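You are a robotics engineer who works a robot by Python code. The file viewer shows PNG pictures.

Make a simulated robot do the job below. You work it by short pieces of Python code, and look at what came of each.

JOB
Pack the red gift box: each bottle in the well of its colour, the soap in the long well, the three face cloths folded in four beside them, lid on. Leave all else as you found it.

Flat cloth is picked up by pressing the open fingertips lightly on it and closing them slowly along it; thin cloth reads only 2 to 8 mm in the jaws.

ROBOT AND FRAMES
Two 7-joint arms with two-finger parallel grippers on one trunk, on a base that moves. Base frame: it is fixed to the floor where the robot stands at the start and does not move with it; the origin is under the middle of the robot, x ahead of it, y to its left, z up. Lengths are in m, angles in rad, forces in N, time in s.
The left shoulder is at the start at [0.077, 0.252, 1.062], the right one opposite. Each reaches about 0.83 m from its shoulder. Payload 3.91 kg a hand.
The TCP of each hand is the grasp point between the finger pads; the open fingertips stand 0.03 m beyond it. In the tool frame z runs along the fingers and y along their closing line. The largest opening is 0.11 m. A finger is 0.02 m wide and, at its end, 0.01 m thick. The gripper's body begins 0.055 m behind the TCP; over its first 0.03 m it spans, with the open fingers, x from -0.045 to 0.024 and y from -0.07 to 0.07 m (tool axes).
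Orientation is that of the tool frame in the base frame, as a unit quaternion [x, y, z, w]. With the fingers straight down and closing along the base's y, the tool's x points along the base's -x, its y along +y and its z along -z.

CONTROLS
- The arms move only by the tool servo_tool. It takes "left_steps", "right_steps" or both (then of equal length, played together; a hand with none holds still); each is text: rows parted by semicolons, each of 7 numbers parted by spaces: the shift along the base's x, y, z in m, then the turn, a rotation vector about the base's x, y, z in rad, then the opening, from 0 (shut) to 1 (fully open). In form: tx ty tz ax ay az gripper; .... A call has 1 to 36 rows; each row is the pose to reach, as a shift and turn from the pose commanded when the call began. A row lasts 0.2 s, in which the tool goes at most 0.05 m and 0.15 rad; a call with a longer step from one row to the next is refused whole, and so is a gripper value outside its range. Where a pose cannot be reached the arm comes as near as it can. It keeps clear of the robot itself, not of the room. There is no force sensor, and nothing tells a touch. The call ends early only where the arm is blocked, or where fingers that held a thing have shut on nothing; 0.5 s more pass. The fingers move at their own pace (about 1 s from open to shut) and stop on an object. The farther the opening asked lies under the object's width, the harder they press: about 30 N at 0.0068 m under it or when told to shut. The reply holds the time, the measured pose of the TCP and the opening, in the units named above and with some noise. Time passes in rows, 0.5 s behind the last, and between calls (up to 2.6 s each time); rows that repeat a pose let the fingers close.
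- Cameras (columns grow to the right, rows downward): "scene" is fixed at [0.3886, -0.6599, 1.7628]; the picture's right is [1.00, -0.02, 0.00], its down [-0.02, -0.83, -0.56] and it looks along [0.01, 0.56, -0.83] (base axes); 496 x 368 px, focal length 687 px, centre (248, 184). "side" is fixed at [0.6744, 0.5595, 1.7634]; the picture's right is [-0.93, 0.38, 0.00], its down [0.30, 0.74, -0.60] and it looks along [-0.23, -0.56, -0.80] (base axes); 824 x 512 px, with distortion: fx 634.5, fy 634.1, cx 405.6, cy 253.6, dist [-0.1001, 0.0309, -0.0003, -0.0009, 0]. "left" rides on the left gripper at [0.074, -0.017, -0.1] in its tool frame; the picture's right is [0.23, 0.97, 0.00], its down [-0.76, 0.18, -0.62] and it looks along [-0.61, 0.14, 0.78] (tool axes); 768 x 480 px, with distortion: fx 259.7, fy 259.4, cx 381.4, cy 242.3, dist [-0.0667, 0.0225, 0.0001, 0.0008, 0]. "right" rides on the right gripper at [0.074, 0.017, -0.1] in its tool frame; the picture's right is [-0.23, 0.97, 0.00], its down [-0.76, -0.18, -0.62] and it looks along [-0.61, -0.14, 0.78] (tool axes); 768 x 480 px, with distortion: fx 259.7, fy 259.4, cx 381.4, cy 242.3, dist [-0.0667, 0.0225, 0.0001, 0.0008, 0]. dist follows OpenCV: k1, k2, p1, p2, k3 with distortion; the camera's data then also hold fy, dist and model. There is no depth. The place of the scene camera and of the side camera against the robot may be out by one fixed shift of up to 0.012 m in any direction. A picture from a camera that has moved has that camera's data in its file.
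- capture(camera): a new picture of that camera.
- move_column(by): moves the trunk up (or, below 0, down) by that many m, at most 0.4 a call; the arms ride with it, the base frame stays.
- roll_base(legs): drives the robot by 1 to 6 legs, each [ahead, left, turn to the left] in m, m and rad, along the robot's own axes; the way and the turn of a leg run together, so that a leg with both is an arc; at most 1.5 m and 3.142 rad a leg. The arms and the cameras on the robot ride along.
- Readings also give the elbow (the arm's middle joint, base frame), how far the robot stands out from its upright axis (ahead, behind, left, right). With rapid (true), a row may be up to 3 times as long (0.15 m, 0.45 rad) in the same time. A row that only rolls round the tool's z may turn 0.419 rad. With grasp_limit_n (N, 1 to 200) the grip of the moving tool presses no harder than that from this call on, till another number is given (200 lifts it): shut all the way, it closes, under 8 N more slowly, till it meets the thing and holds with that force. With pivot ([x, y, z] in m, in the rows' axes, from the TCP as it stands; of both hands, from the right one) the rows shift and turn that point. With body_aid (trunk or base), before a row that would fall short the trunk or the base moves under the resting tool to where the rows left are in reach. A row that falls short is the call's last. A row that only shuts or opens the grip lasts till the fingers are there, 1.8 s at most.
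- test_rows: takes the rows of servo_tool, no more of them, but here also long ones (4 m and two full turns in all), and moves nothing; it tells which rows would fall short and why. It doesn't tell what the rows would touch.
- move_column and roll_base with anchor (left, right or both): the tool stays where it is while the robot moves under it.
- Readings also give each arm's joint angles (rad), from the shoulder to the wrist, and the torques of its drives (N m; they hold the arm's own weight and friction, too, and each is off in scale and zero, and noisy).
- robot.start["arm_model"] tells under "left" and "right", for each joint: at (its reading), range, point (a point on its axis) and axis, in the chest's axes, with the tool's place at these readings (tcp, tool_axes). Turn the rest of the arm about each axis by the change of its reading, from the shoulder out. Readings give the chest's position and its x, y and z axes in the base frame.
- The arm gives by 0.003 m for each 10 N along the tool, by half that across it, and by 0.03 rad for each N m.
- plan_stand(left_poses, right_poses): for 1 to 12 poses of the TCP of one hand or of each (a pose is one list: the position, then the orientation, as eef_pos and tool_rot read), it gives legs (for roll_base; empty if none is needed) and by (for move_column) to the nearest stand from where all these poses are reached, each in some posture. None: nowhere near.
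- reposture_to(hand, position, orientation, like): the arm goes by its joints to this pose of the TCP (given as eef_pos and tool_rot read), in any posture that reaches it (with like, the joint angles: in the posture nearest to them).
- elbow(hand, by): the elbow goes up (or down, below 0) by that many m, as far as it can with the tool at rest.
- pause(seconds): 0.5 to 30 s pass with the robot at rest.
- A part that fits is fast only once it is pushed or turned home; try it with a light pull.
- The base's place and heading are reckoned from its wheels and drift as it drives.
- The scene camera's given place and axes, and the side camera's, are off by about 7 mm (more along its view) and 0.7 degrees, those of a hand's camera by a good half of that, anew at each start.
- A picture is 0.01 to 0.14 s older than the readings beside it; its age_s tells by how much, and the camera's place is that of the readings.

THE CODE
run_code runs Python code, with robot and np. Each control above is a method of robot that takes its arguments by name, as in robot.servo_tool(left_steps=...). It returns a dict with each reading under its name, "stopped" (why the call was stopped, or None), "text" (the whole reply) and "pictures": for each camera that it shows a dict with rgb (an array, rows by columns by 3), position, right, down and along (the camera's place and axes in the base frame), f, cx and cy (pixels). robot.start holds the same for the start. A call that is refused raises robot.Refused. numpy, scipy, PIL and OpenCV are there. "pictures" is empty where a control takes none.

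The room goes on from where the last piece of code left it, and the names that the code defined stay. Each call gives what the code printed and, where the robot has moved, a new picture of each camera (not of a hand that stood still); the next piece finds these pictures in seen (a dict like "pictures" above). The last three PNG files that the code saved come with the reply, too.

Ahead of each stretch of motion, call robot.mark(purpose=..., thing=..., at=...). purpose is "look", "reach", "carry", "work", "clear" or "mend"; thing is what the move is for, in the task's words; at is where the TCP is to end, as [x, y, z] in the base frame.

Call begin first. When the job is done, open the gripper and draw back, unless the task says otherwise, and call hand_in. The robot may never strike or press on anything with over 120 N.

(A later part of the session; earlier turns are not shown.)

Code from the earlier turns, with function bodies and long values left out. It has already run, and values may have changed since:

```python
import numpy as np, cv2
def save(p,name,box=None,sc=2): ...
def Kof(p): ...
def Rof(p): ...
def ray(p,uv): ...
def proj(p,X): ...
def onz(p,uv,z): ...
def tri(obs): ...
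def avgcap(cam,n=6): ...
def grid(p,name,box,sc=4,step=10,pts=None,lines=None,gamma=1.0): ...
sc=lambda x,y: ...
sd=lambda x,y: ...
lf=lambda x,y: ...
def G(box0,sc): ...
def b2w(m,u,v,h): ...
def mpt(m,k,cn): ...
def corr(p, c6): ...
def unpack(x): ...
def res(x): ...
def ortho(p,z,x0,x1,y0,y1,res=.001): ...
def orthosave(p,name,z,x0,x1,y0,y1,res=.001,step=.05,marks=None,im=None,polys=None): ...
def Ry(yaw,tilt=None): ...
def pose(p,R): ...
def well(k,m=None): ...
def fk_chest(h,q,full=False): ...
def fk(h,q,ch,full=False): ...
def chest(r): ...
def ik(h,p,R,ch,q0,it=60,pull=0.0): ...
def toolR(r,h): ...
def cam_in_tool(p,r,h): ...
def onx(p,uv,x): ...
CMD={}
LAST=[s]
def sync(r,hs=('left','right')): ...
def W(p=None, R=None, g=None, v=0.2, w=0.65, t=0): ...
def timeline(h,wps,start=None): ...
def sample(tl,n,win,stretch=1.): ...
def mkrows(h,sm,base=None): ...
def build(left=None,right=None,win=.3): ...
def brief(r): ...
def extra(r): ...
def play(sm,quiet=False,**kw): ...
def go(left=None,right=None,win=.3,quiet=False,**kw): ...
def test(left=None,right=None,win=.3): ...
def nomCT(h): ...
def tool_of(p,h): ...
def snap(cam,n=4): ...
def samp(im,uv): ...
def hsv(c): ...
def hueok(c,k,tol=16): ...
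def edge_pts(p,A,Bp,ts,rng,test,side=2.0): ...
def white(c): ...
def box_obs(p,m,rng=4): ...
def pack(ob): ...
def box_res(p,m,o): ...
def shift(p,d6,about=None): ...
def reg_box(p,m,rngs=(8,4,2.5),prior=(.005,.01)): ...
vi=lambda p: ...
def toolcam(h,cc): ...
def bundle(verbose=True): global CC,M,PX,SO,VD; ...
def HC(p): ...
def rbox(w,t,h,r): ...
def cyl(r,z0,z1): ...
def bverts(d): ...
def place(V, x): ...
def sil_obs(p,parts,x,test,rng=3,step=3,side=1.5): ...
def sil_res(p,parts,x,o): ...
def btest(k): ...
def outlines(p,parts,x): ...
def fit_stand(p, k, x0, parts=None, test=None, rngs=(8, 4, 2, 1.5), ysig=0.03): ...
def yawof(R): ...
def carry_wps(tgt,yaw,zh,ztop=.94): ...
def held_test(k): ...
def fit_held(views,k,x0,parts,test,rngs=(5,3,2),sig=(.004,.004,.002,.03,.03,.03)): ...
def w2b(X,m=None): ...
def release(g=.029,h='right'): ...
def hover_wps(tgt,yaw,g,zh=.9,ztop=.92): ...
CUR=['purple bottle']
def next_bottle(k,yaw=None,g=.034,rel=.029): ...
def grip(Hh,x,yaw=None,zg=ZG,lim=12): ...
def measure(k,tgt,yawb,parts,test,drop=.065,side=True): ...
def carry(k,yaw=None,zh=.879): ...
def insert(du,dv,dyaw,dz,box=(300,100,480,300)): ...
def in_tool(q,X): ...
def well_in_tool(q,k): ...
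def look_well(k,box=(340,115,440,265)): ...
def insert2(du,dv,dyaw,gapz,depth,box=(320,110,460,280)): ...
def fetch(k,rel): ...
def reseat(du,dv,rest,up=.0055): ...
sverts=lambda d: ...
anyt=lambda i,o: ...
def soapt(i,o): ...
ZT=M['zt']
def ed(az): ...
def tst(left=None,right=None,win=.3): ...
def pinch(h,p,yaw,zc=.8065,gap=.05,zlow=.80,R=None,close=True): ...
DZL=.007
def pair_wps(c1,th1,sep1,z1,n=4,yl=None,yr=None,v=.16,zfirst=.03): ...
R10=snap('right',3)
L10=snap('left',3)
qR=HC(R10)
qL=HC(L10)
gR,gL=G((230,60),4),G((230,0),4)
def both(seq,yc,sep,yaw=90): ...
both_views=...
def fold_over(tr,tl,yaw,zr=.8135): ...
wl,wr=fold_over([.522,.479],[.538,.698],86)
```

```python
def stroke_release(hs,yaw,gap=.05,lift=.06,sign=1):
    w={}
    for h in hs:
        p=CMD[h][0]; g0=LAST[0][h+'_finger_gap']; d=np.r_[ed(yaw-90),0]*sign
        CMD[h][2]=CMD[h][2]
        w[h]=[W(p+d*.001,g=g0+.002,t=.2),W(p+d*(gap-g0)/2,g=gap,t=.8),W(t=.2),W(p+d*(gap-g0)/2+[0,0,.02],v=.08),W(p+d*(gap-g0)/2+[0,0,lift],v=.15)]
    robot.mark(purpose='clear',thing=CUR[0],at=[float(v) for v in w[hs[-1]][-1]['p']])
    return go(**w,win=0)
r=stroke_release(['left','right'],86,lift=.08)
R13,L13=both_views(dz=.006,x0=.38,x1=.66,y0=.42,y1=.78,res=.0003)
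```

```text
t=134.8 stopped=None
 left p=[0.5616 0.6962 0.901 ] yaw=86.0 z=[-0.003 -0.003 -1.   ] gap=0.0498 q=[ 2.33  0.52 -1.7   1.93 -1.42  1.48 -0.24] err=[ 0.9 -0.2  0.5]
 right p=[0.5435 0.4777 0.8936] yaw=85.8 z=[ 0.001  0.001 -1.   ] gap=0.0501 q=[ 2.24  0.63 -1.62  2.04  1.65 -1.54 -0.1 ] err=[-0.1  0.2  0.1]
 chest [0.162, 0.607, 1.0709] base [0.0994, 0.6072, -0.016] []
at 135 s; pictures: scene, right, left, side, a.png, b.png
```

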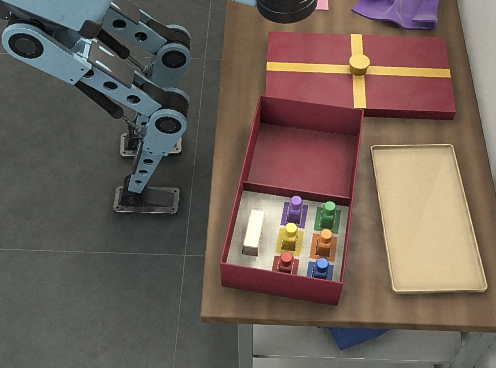

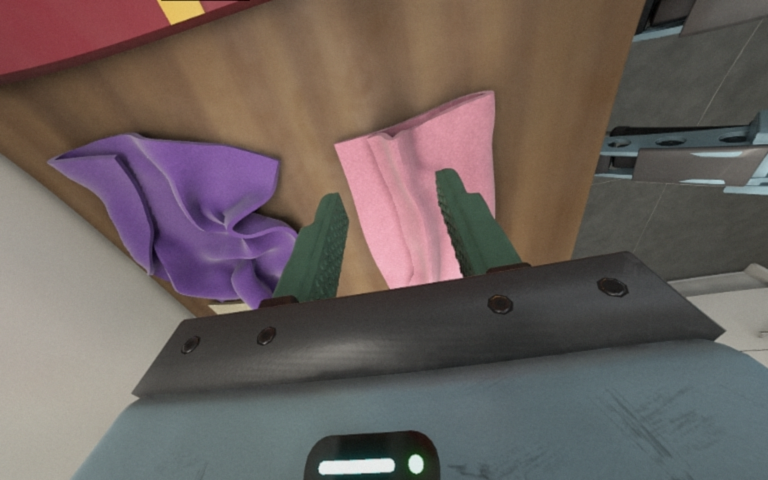

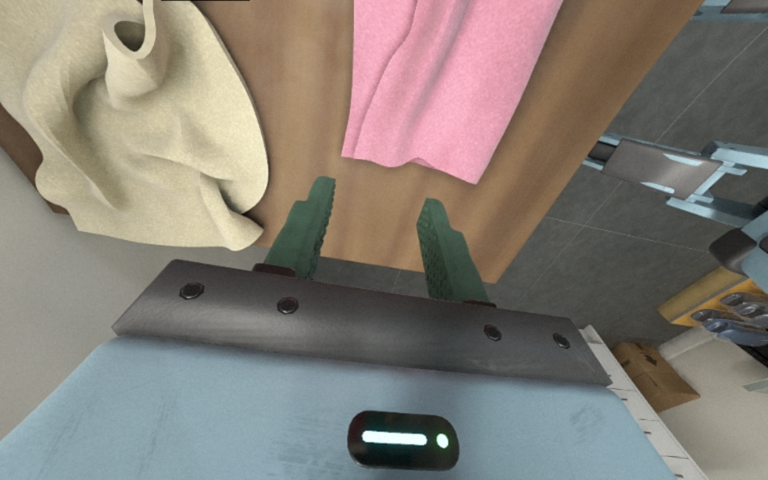

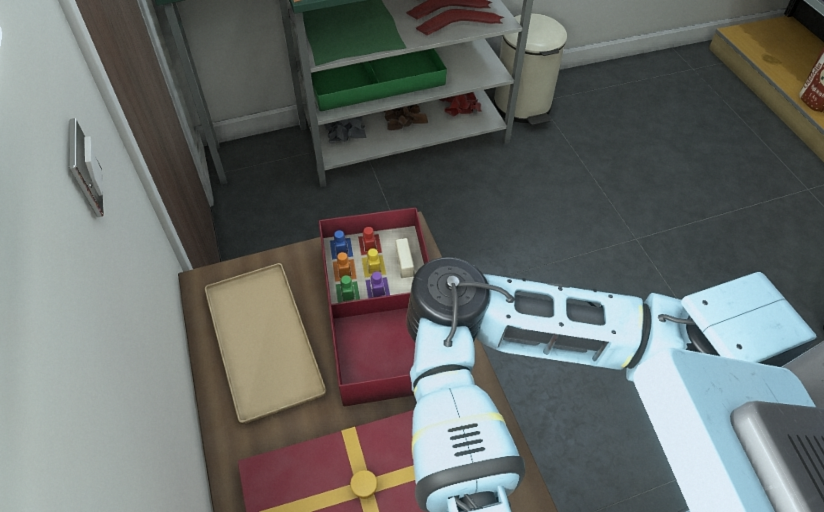

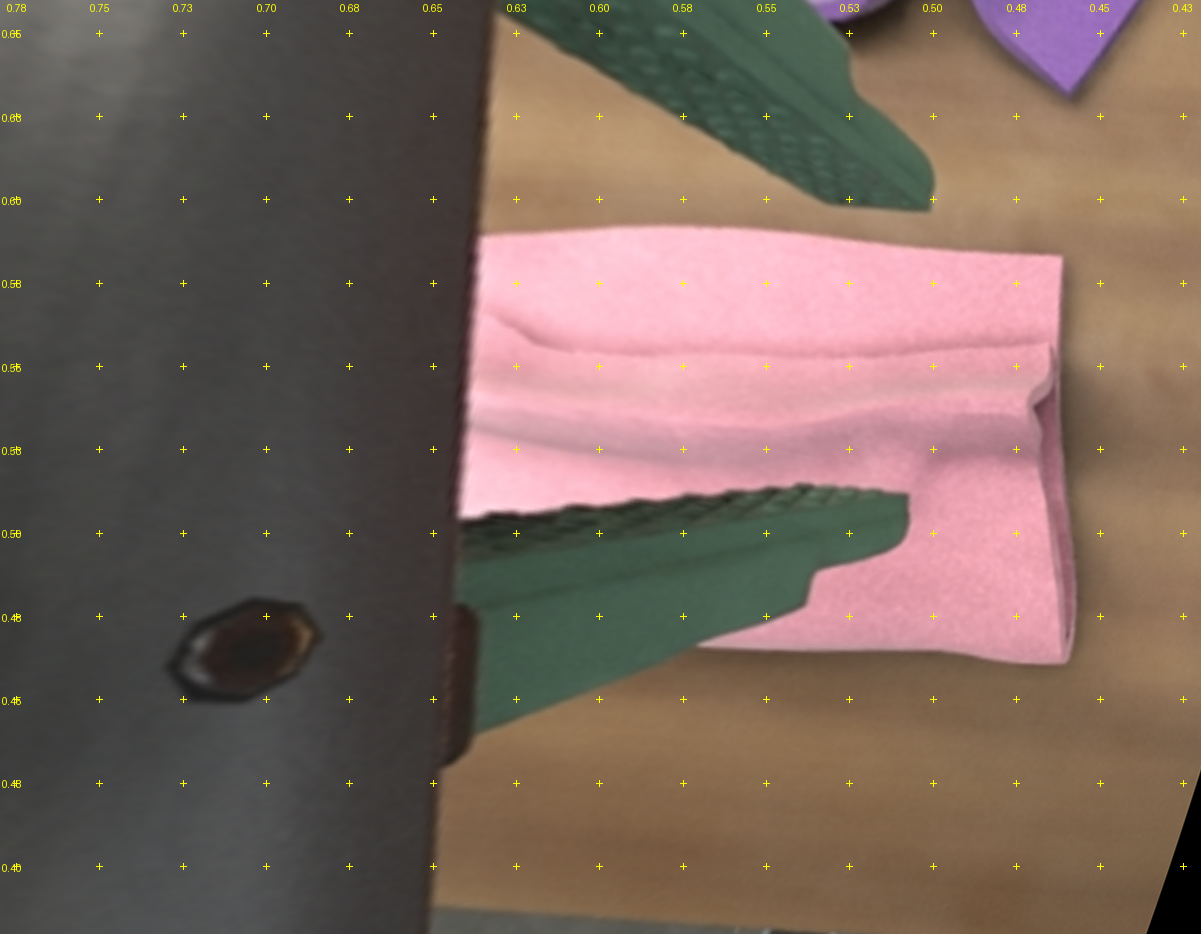

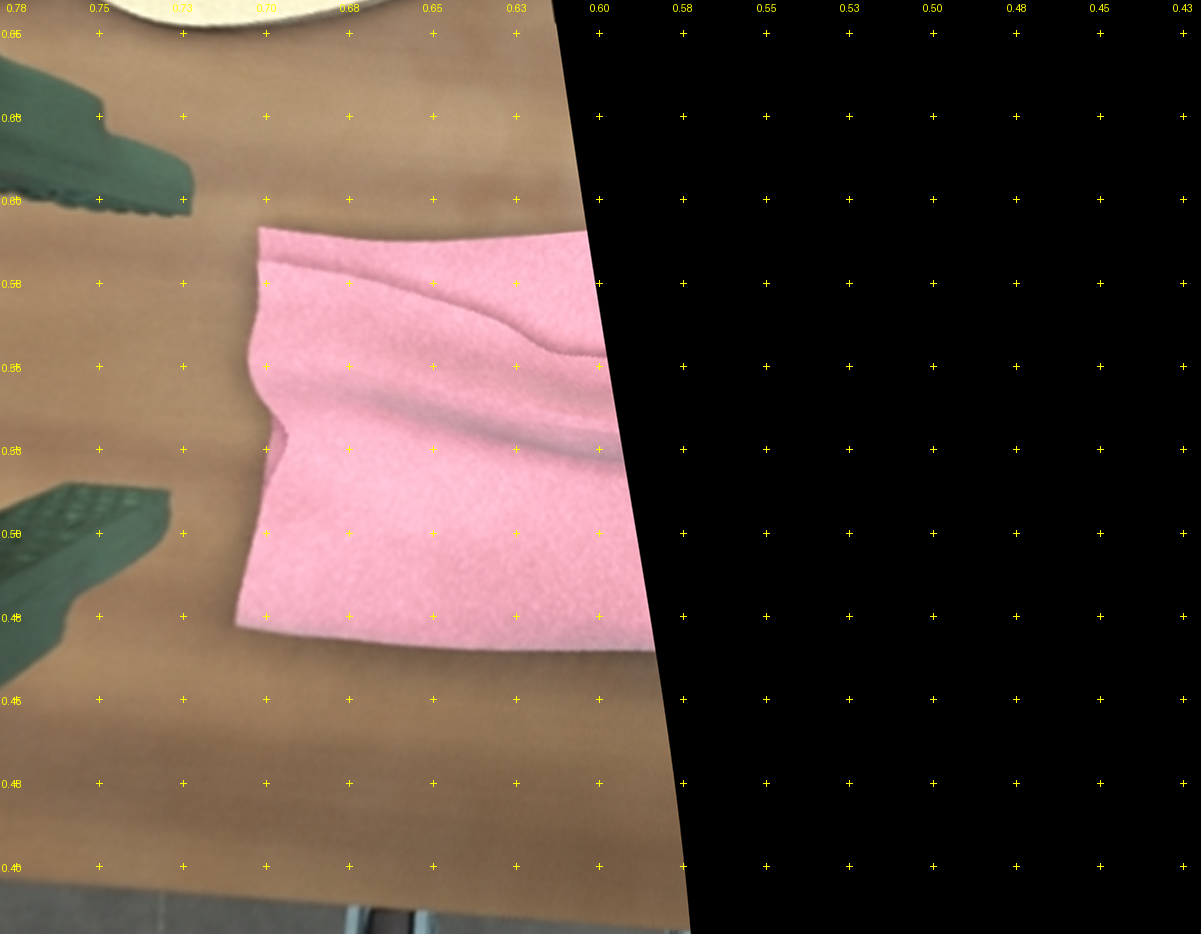

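```python
ZS=.8158
wr=[W([.515,.52,.87],Ry(15),.1,w=.72),W([.503,.535,.835],Ry(-2),.1,w=.72),W([.503,.535,ZS],v=.06),W([.585,.533,ZS-.0008],v=.07),W([.59,.54,.85],v=.1),W([.55,.575,.885],g=.075,v=.12)]
wl=[W([.58,.78,.95],Ry(40),.06,w=.72),W([.58,.81,.96],Ry(-5),.08,w=.72)]
if tst(wl,wr):
    robot.mark(purpose='work',thing='pink face cloth',at=[.585,.533,ZS])
    r=go(wl,wr,win=.2)
    R14,L14=both_views(dz=.006,x0=.38,x1=.66,y0=.42,y1=.78,res=.0003)
```

```text
t=140.0 stopped=None
 left p=[0.58   0.8098 0.9598] yaw=-5.0 z=[-0.006  0.002 -1.   ] gap=0.0808 q=[ 2.36  0.81 -1.58  1.94 -1.37  1.66 -2.08] err=[ 0.  -0.2 -0.2]
 right p=[0.5497 0.5751 0.8855] yaw=-1.7 z=[ 0.006 -0.002 -1.   ] gap=0.0751 q=[ 2.24  0.33 -1.64  1.85  1.65 -1.51  1.53] err=[-0.3  0.1  0.5]
 chest [0.1612, 0.6068, 1.0723] base [0.0994, 0.6072, -0.016] []
at 140 s; pictures: scene, right, left, side, a.png, b.png
```

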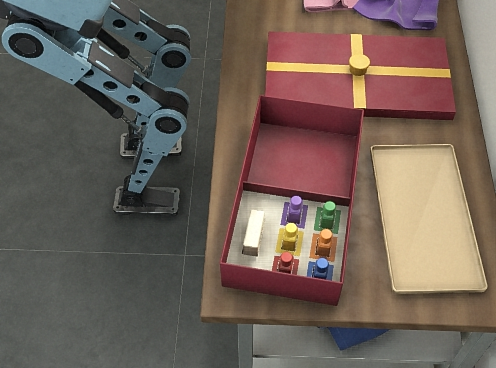

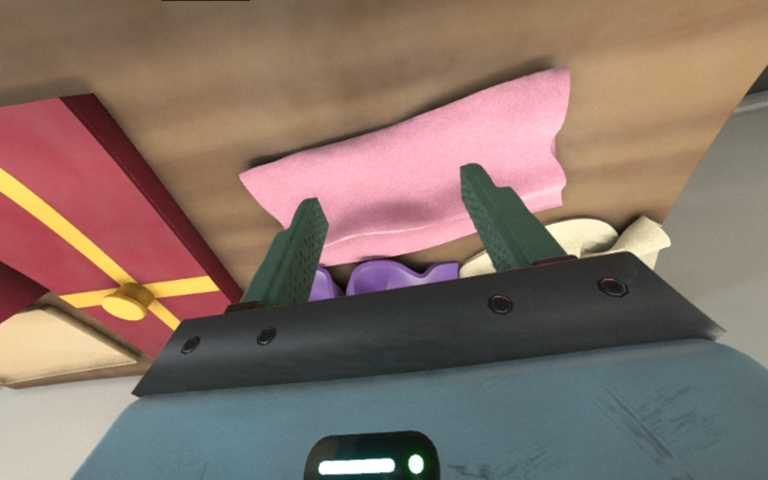

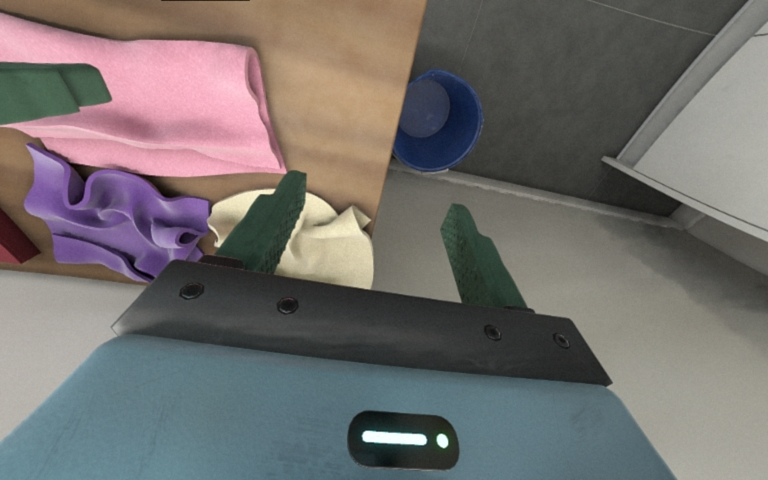

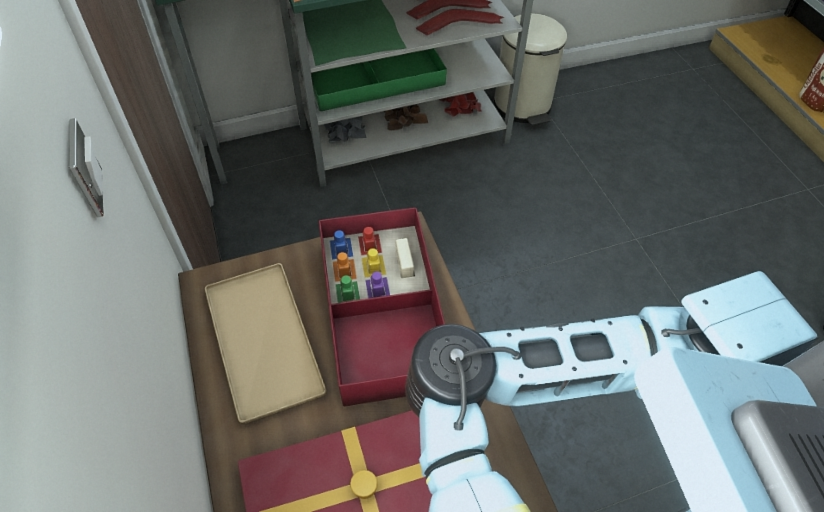

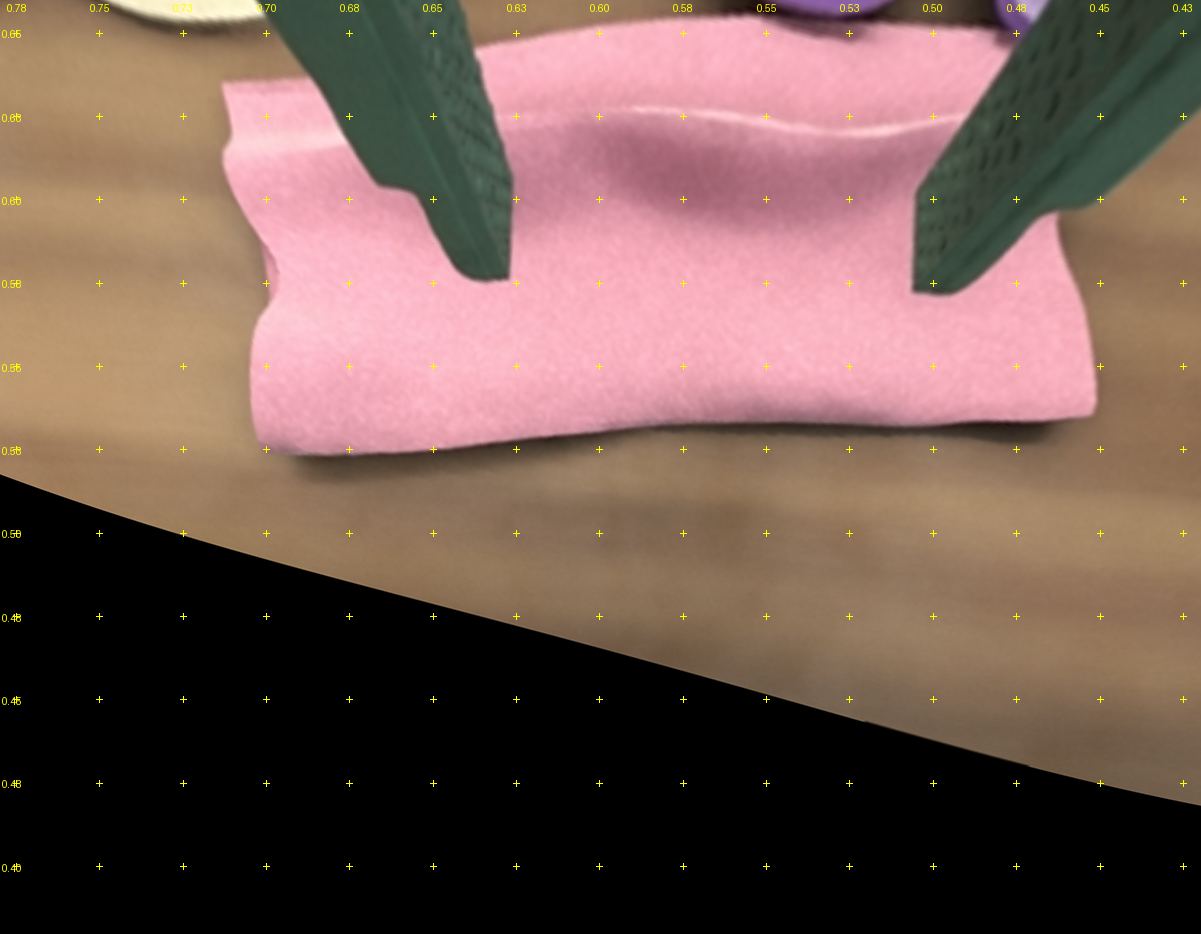

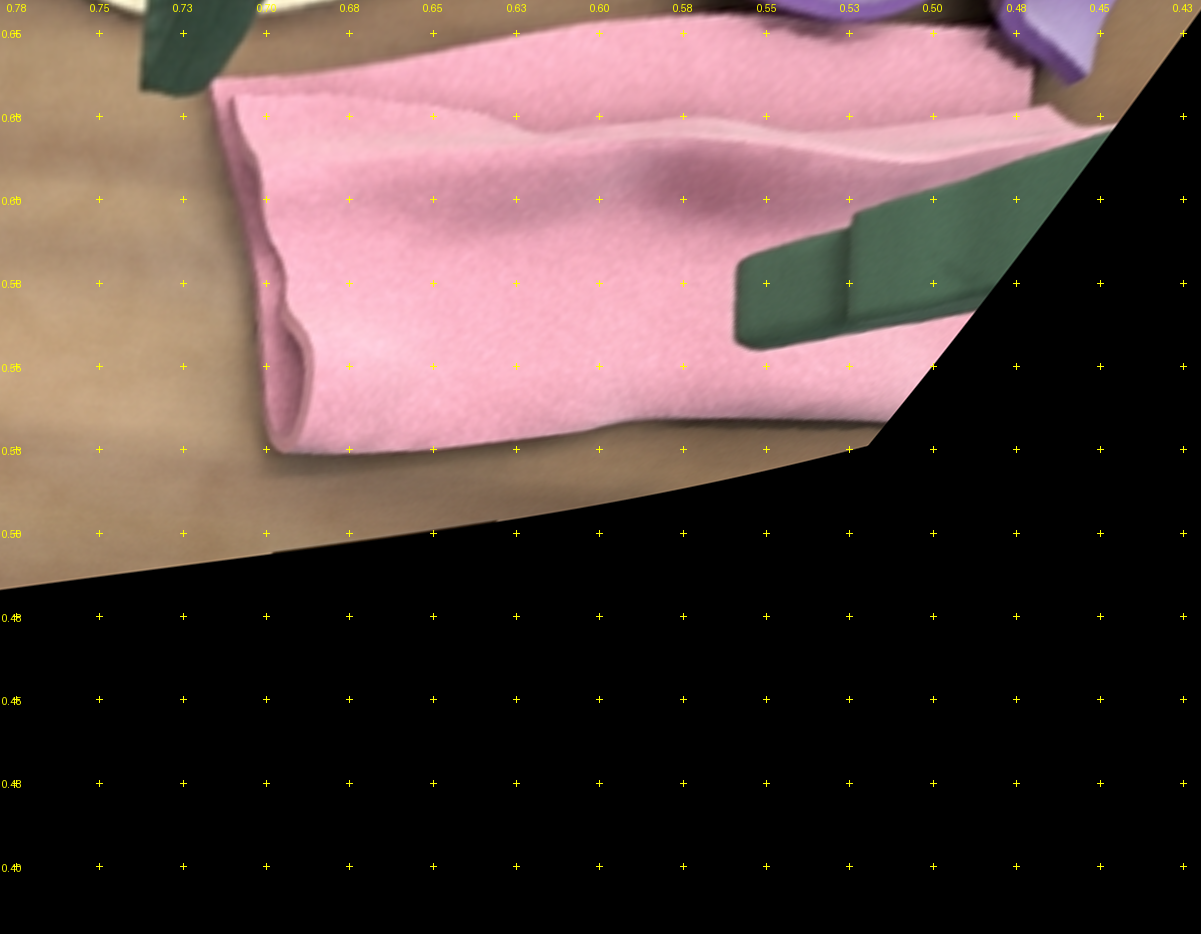

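```python
pC=np.array([.583,.588])
robot.mark(purpose='reach',thing='pink face cloth',at=[.583,.588,.812])
r=pinch('right',pC,3,zc=.8105,gap=.06)
L15=snap('left'); grid(L15,'c.png',(0,0,330,220),4,step=20)
```

```text
right press mm 2.1
t=144.1 stopped=None
 left p=[0.5796 0.8097 0.96  ] yaw=-5.0 z=[-0.006  0.002 -1.   ] gap=0.0808 q=[ 2.36  0.81 -1.58  1.94 -1.37  1.66 -2.08] err=[-0.4 -0.3 -0. ]
 right p=[0.5831 0.5875 0.8128] yaw=2.9 z=[ 0.004  0.    -1.   ] gap=0.0092 q=[ 2.12  0.26 -1.73  1.68  1.53 -1.41  1.36] err=[ 0.1 -0.5  2.2]
 chest [0.1608, 0.6067, 1.0724] base [0.0994, 0.6072, -0.016] []
at 144 s; pictures: scene, right, side, a.png, b.png, c.png
```

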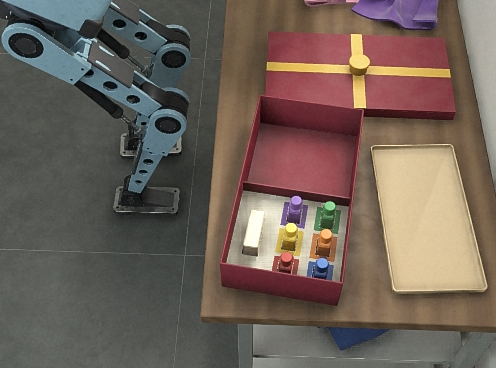

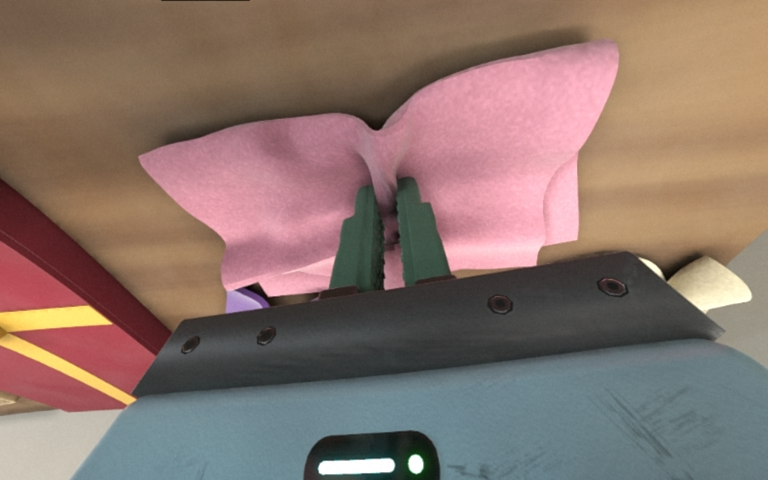

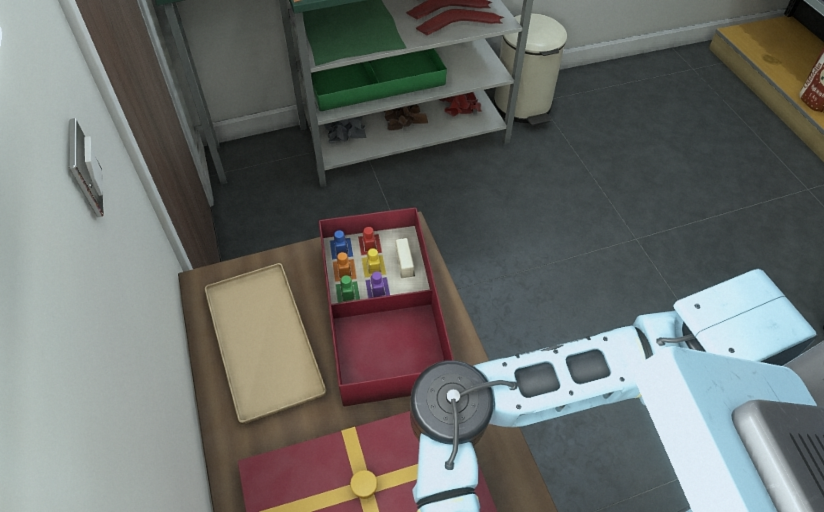

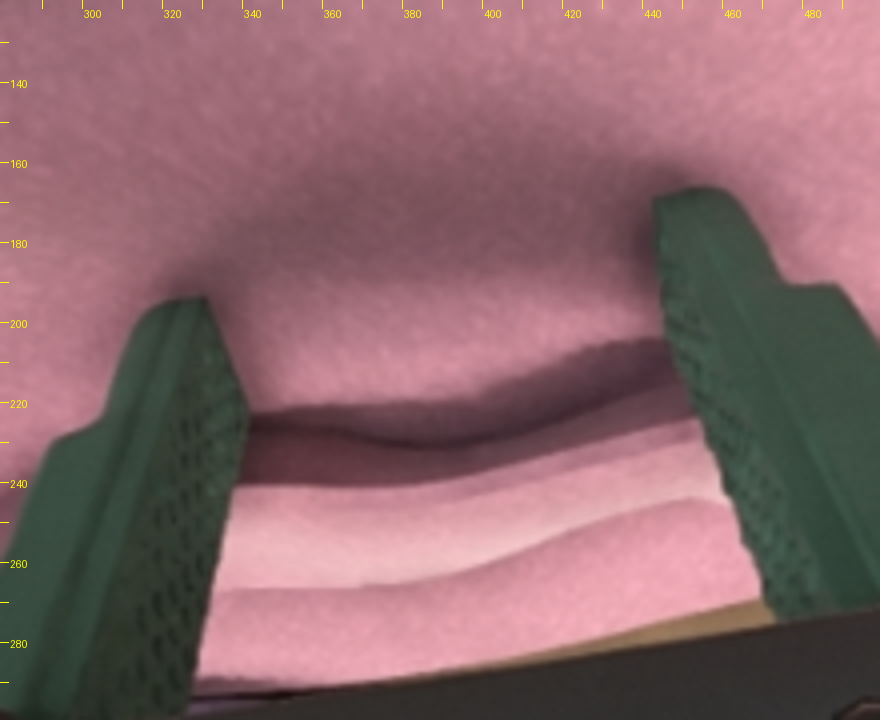

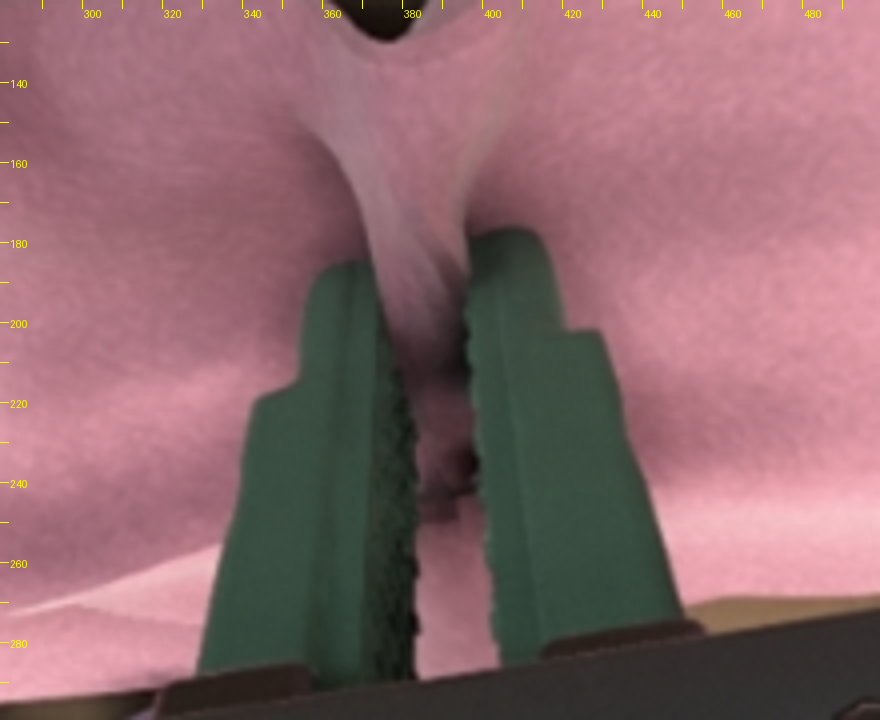

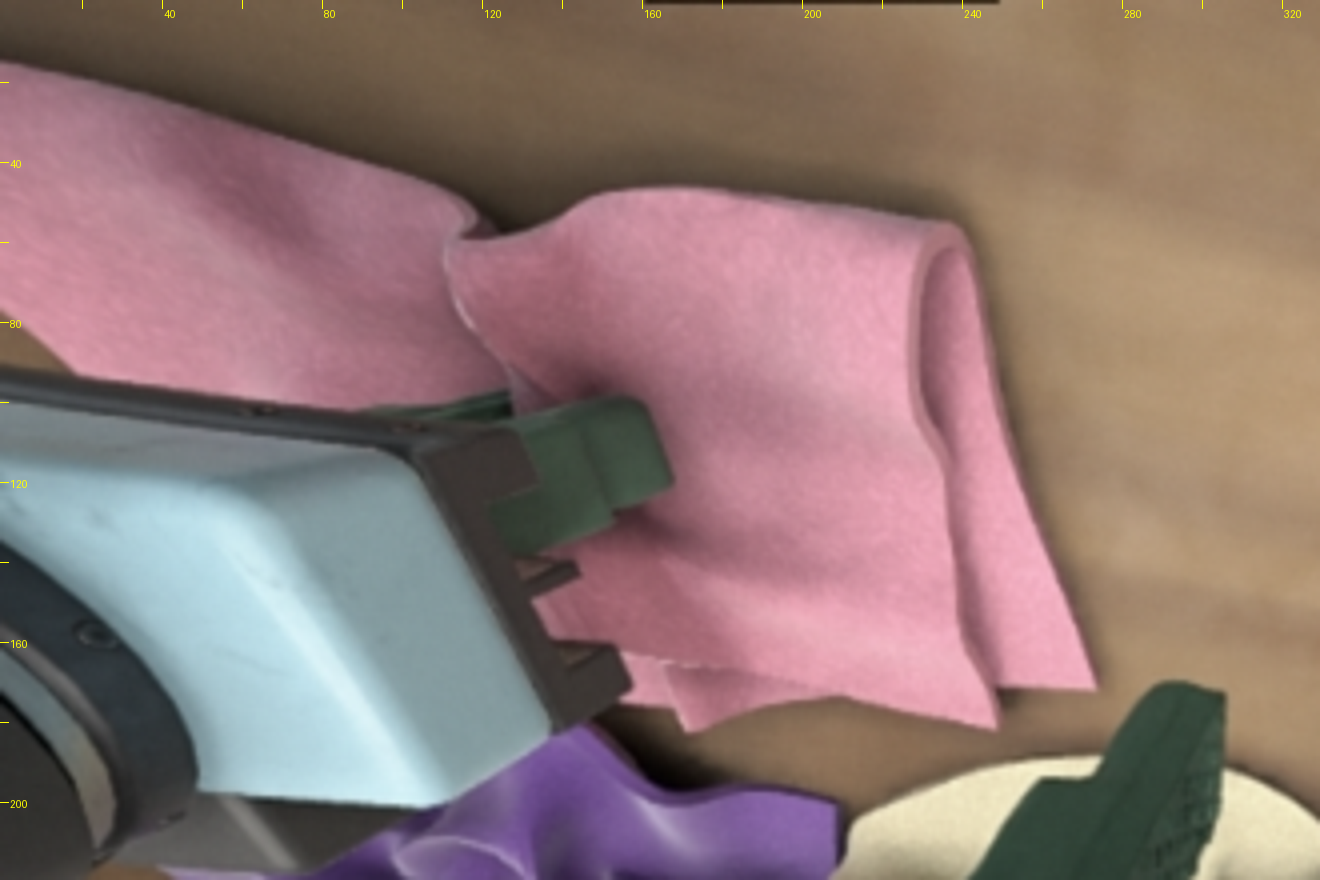

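```python
orthosave(HC(L15),'c.png',ZT+DZL+.004,.45,.7,.45,.78,res=.0003,step=.025)
robot.mark(purpose='carry',thing='pink face cloth',at=[.575,.585,.87])
r=go(right=[W([.575,.585,.87],v=.07)])
L16=snap('left'); R16=snap('right'); grid(L16,'a.png',(0,0,330,220),4,step=20); grid(R16,'b.png',(200,40,560,290),4,step=20)
```

```text
t=145.8 stopped=None
 left p=[0.58   0.8098 0.9599] yaw=-5.0 z=[-0.006  0.002 -1.   ] gap=0.0808 q=[ 2.36  0.81 -1.58  1.94 -1.36  1.66 -2.08] err=[ 0.  -0.2 -0.1]
 right p=[0.5751 0.5848 0.8697] yaw=3.1 z=[ 0.002  0.002 -1.   ] gap=0.0087 q=[ 2.22  0.29 -1.66  1.74  1.63 -1.49  1.38] err=[ 0.1 -0.2 -0.3]
 chest [0.1618, 0.607, 1.0707] base [0.0994, 0.6072, -0.016] []
at 146 s; pictures: scene, right, side, c.png, a.png, b.png
```

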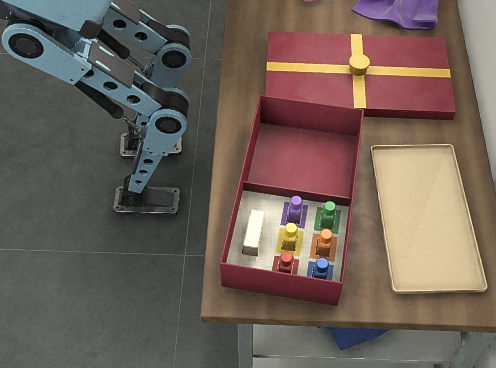

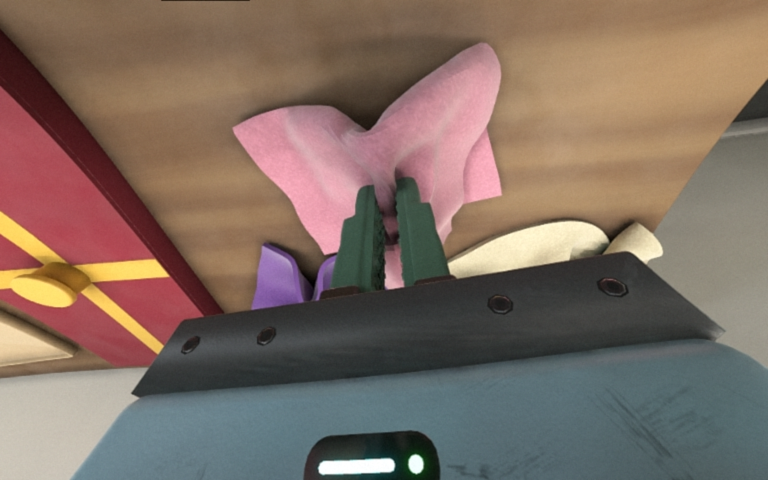

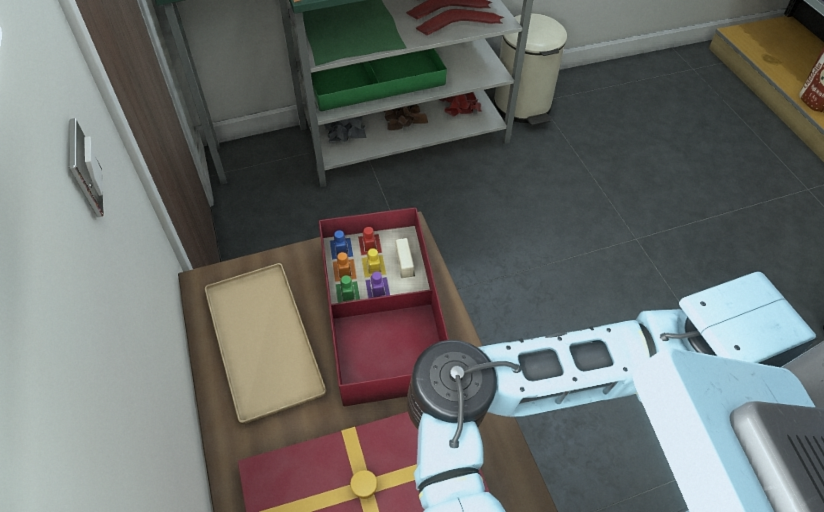

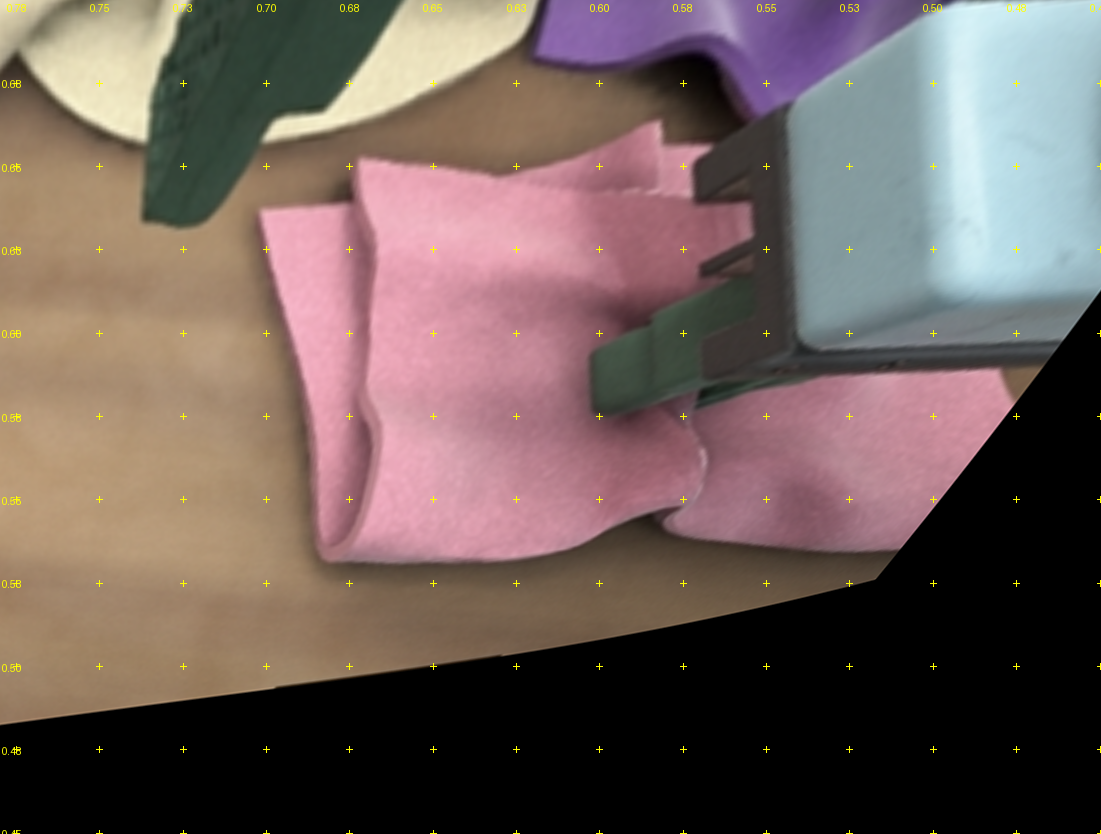

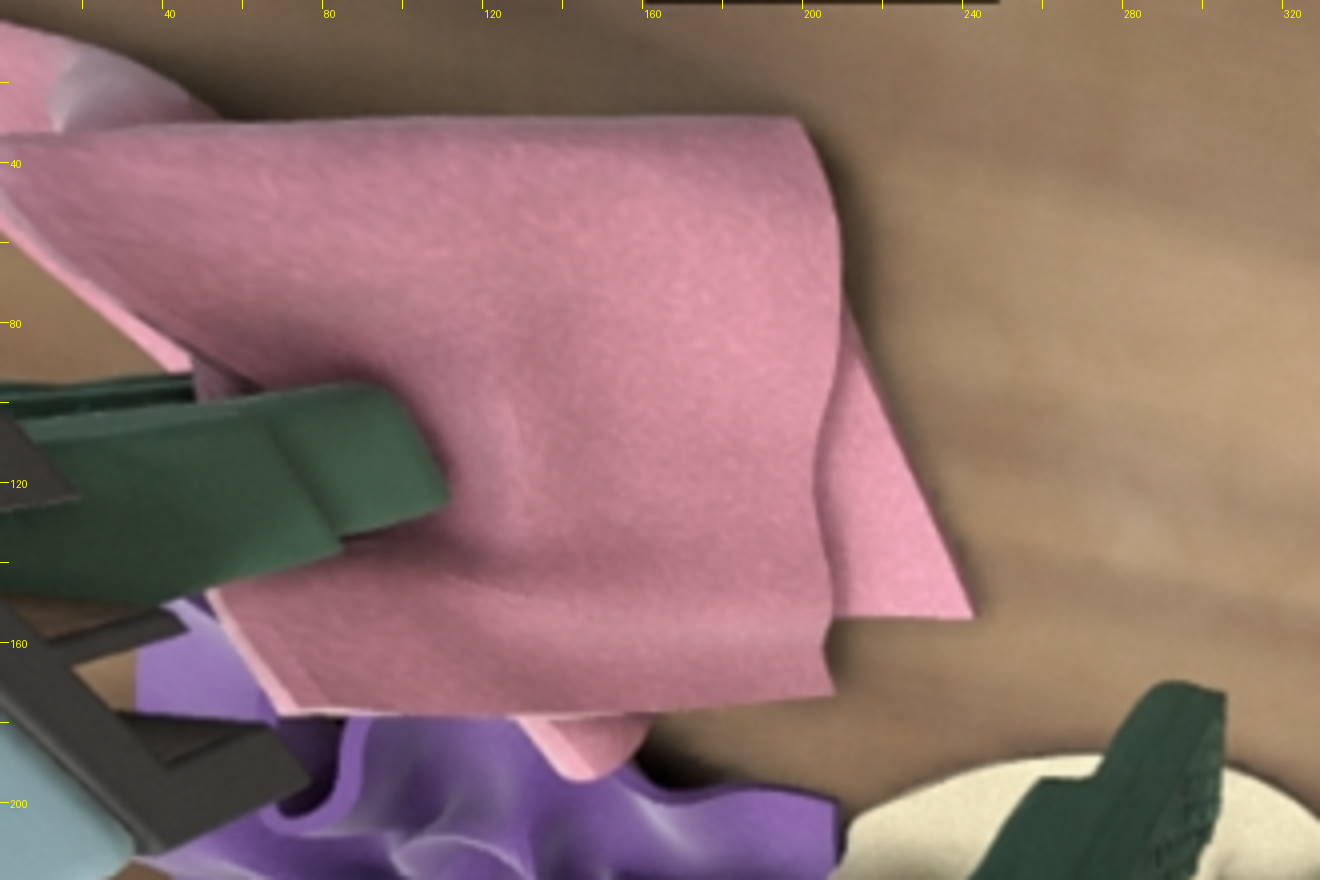

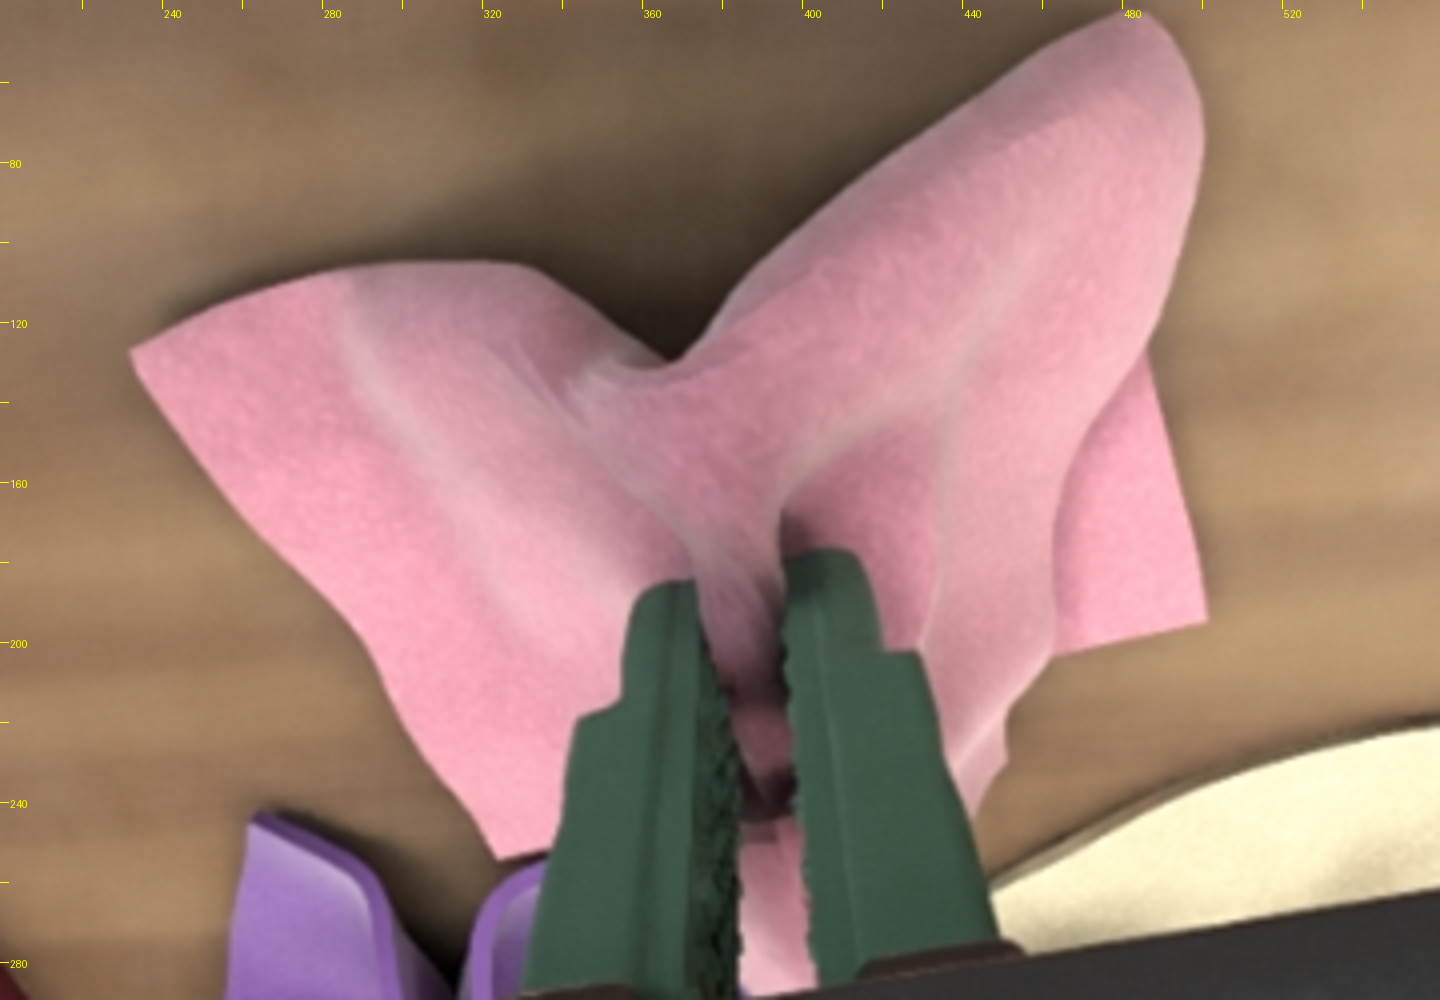

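```python
def ony(p,uv,y):
    v=ray(p,uv); return p['position']+v*(y-p['position'][1])/v[1]
q16=HC(L16); q15=HC(L15); g0_=G((0,0),4)
for nm,qq,uv in[('bottom apex before',q15,g0_(690,731)),('bottom apex now',q16,g0_(580,778)),('top apex now',q16,g0_(283,714)),('finger tip',q16,g0_(430,450))]:
    print(nm,ony(qq,uv,.59 if nm!='finger tip' else .598)-[0,0,DZL])
for nm,uv in[('bottom corner',g0_(975,618)),('top corner',g0_(833,694)),('crease end',g0_(800,118))]: print(nm,onz(q16,uv,ZT+DZL+.004))
save(snap('scene',6),'a.png',(280,0,420,50),8)
```

```text
bottom apex before [0.6586 0.59   0.7887]
bottom apex now [0.6526 0.59   0.8283]
top apex now [0.6129 0.59   0.8788]
finger tip [0.5768 0.598  0.8352]
bottom corner [0.6208 0.672  0.7875]
top corner [0.6474 0.6282 0.7875]
crease end [0.5177 0.6541 0.7875]
at 146 s; pictures: a.png
```

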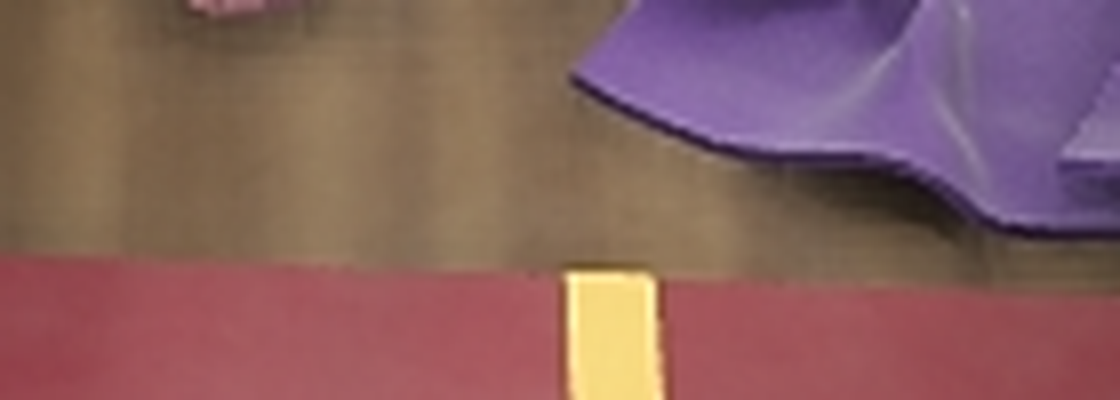

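```python
robot.mark(purpose='mend',thing='pink face cloth',at=[.535,.585,.811])
r=go(right=[W([.55,.585,.85],v=.06),W([.535,.585,.825],v=.05),W([.535,.585,.8112],v=.04)],win=.2,quiet=True)
r=play({'right':[(np.array([.535,.585,.8112]),CMD['right'][1],g/.11) for g in(.04,.078)]},quiet=True)
r=go(right=[W([.535,.585,.83],v=.08),W([.53,.62,.90],g=.06,v=.15)])
R17,L17=both_views(dz=.006,x0=.42,x1=.7,y0=.42,y1=.78,res=.0003)
```

```text
t=151.0 stopped=None
 left p=[0.58   0.8099 0.96  ] yaw=-5.0 z=[-0.006  0.002 -1.   ] gap=0.0808 q=[ 2.35  0.81 -1.59  1.94 -1.37  1.66 -2.08] err=[ 0.  -0.1 -0. ]
 right p=[0.5298 0.6201 0.9005] yaw=3.0 z=[ 0.002 -0.002 -1.   ] gap=0.0593 q=[ 2.24  0.2  -1.62  1.81  1.67 -1.52  1.54] err=[-0.2  0.1  0.5]
 chest [0.1606, 0.607, 1.0759] base [0.0994, 0.6072, -0.016] []
at 151 s; pictures: scene, right, side, a.png, b.png
```

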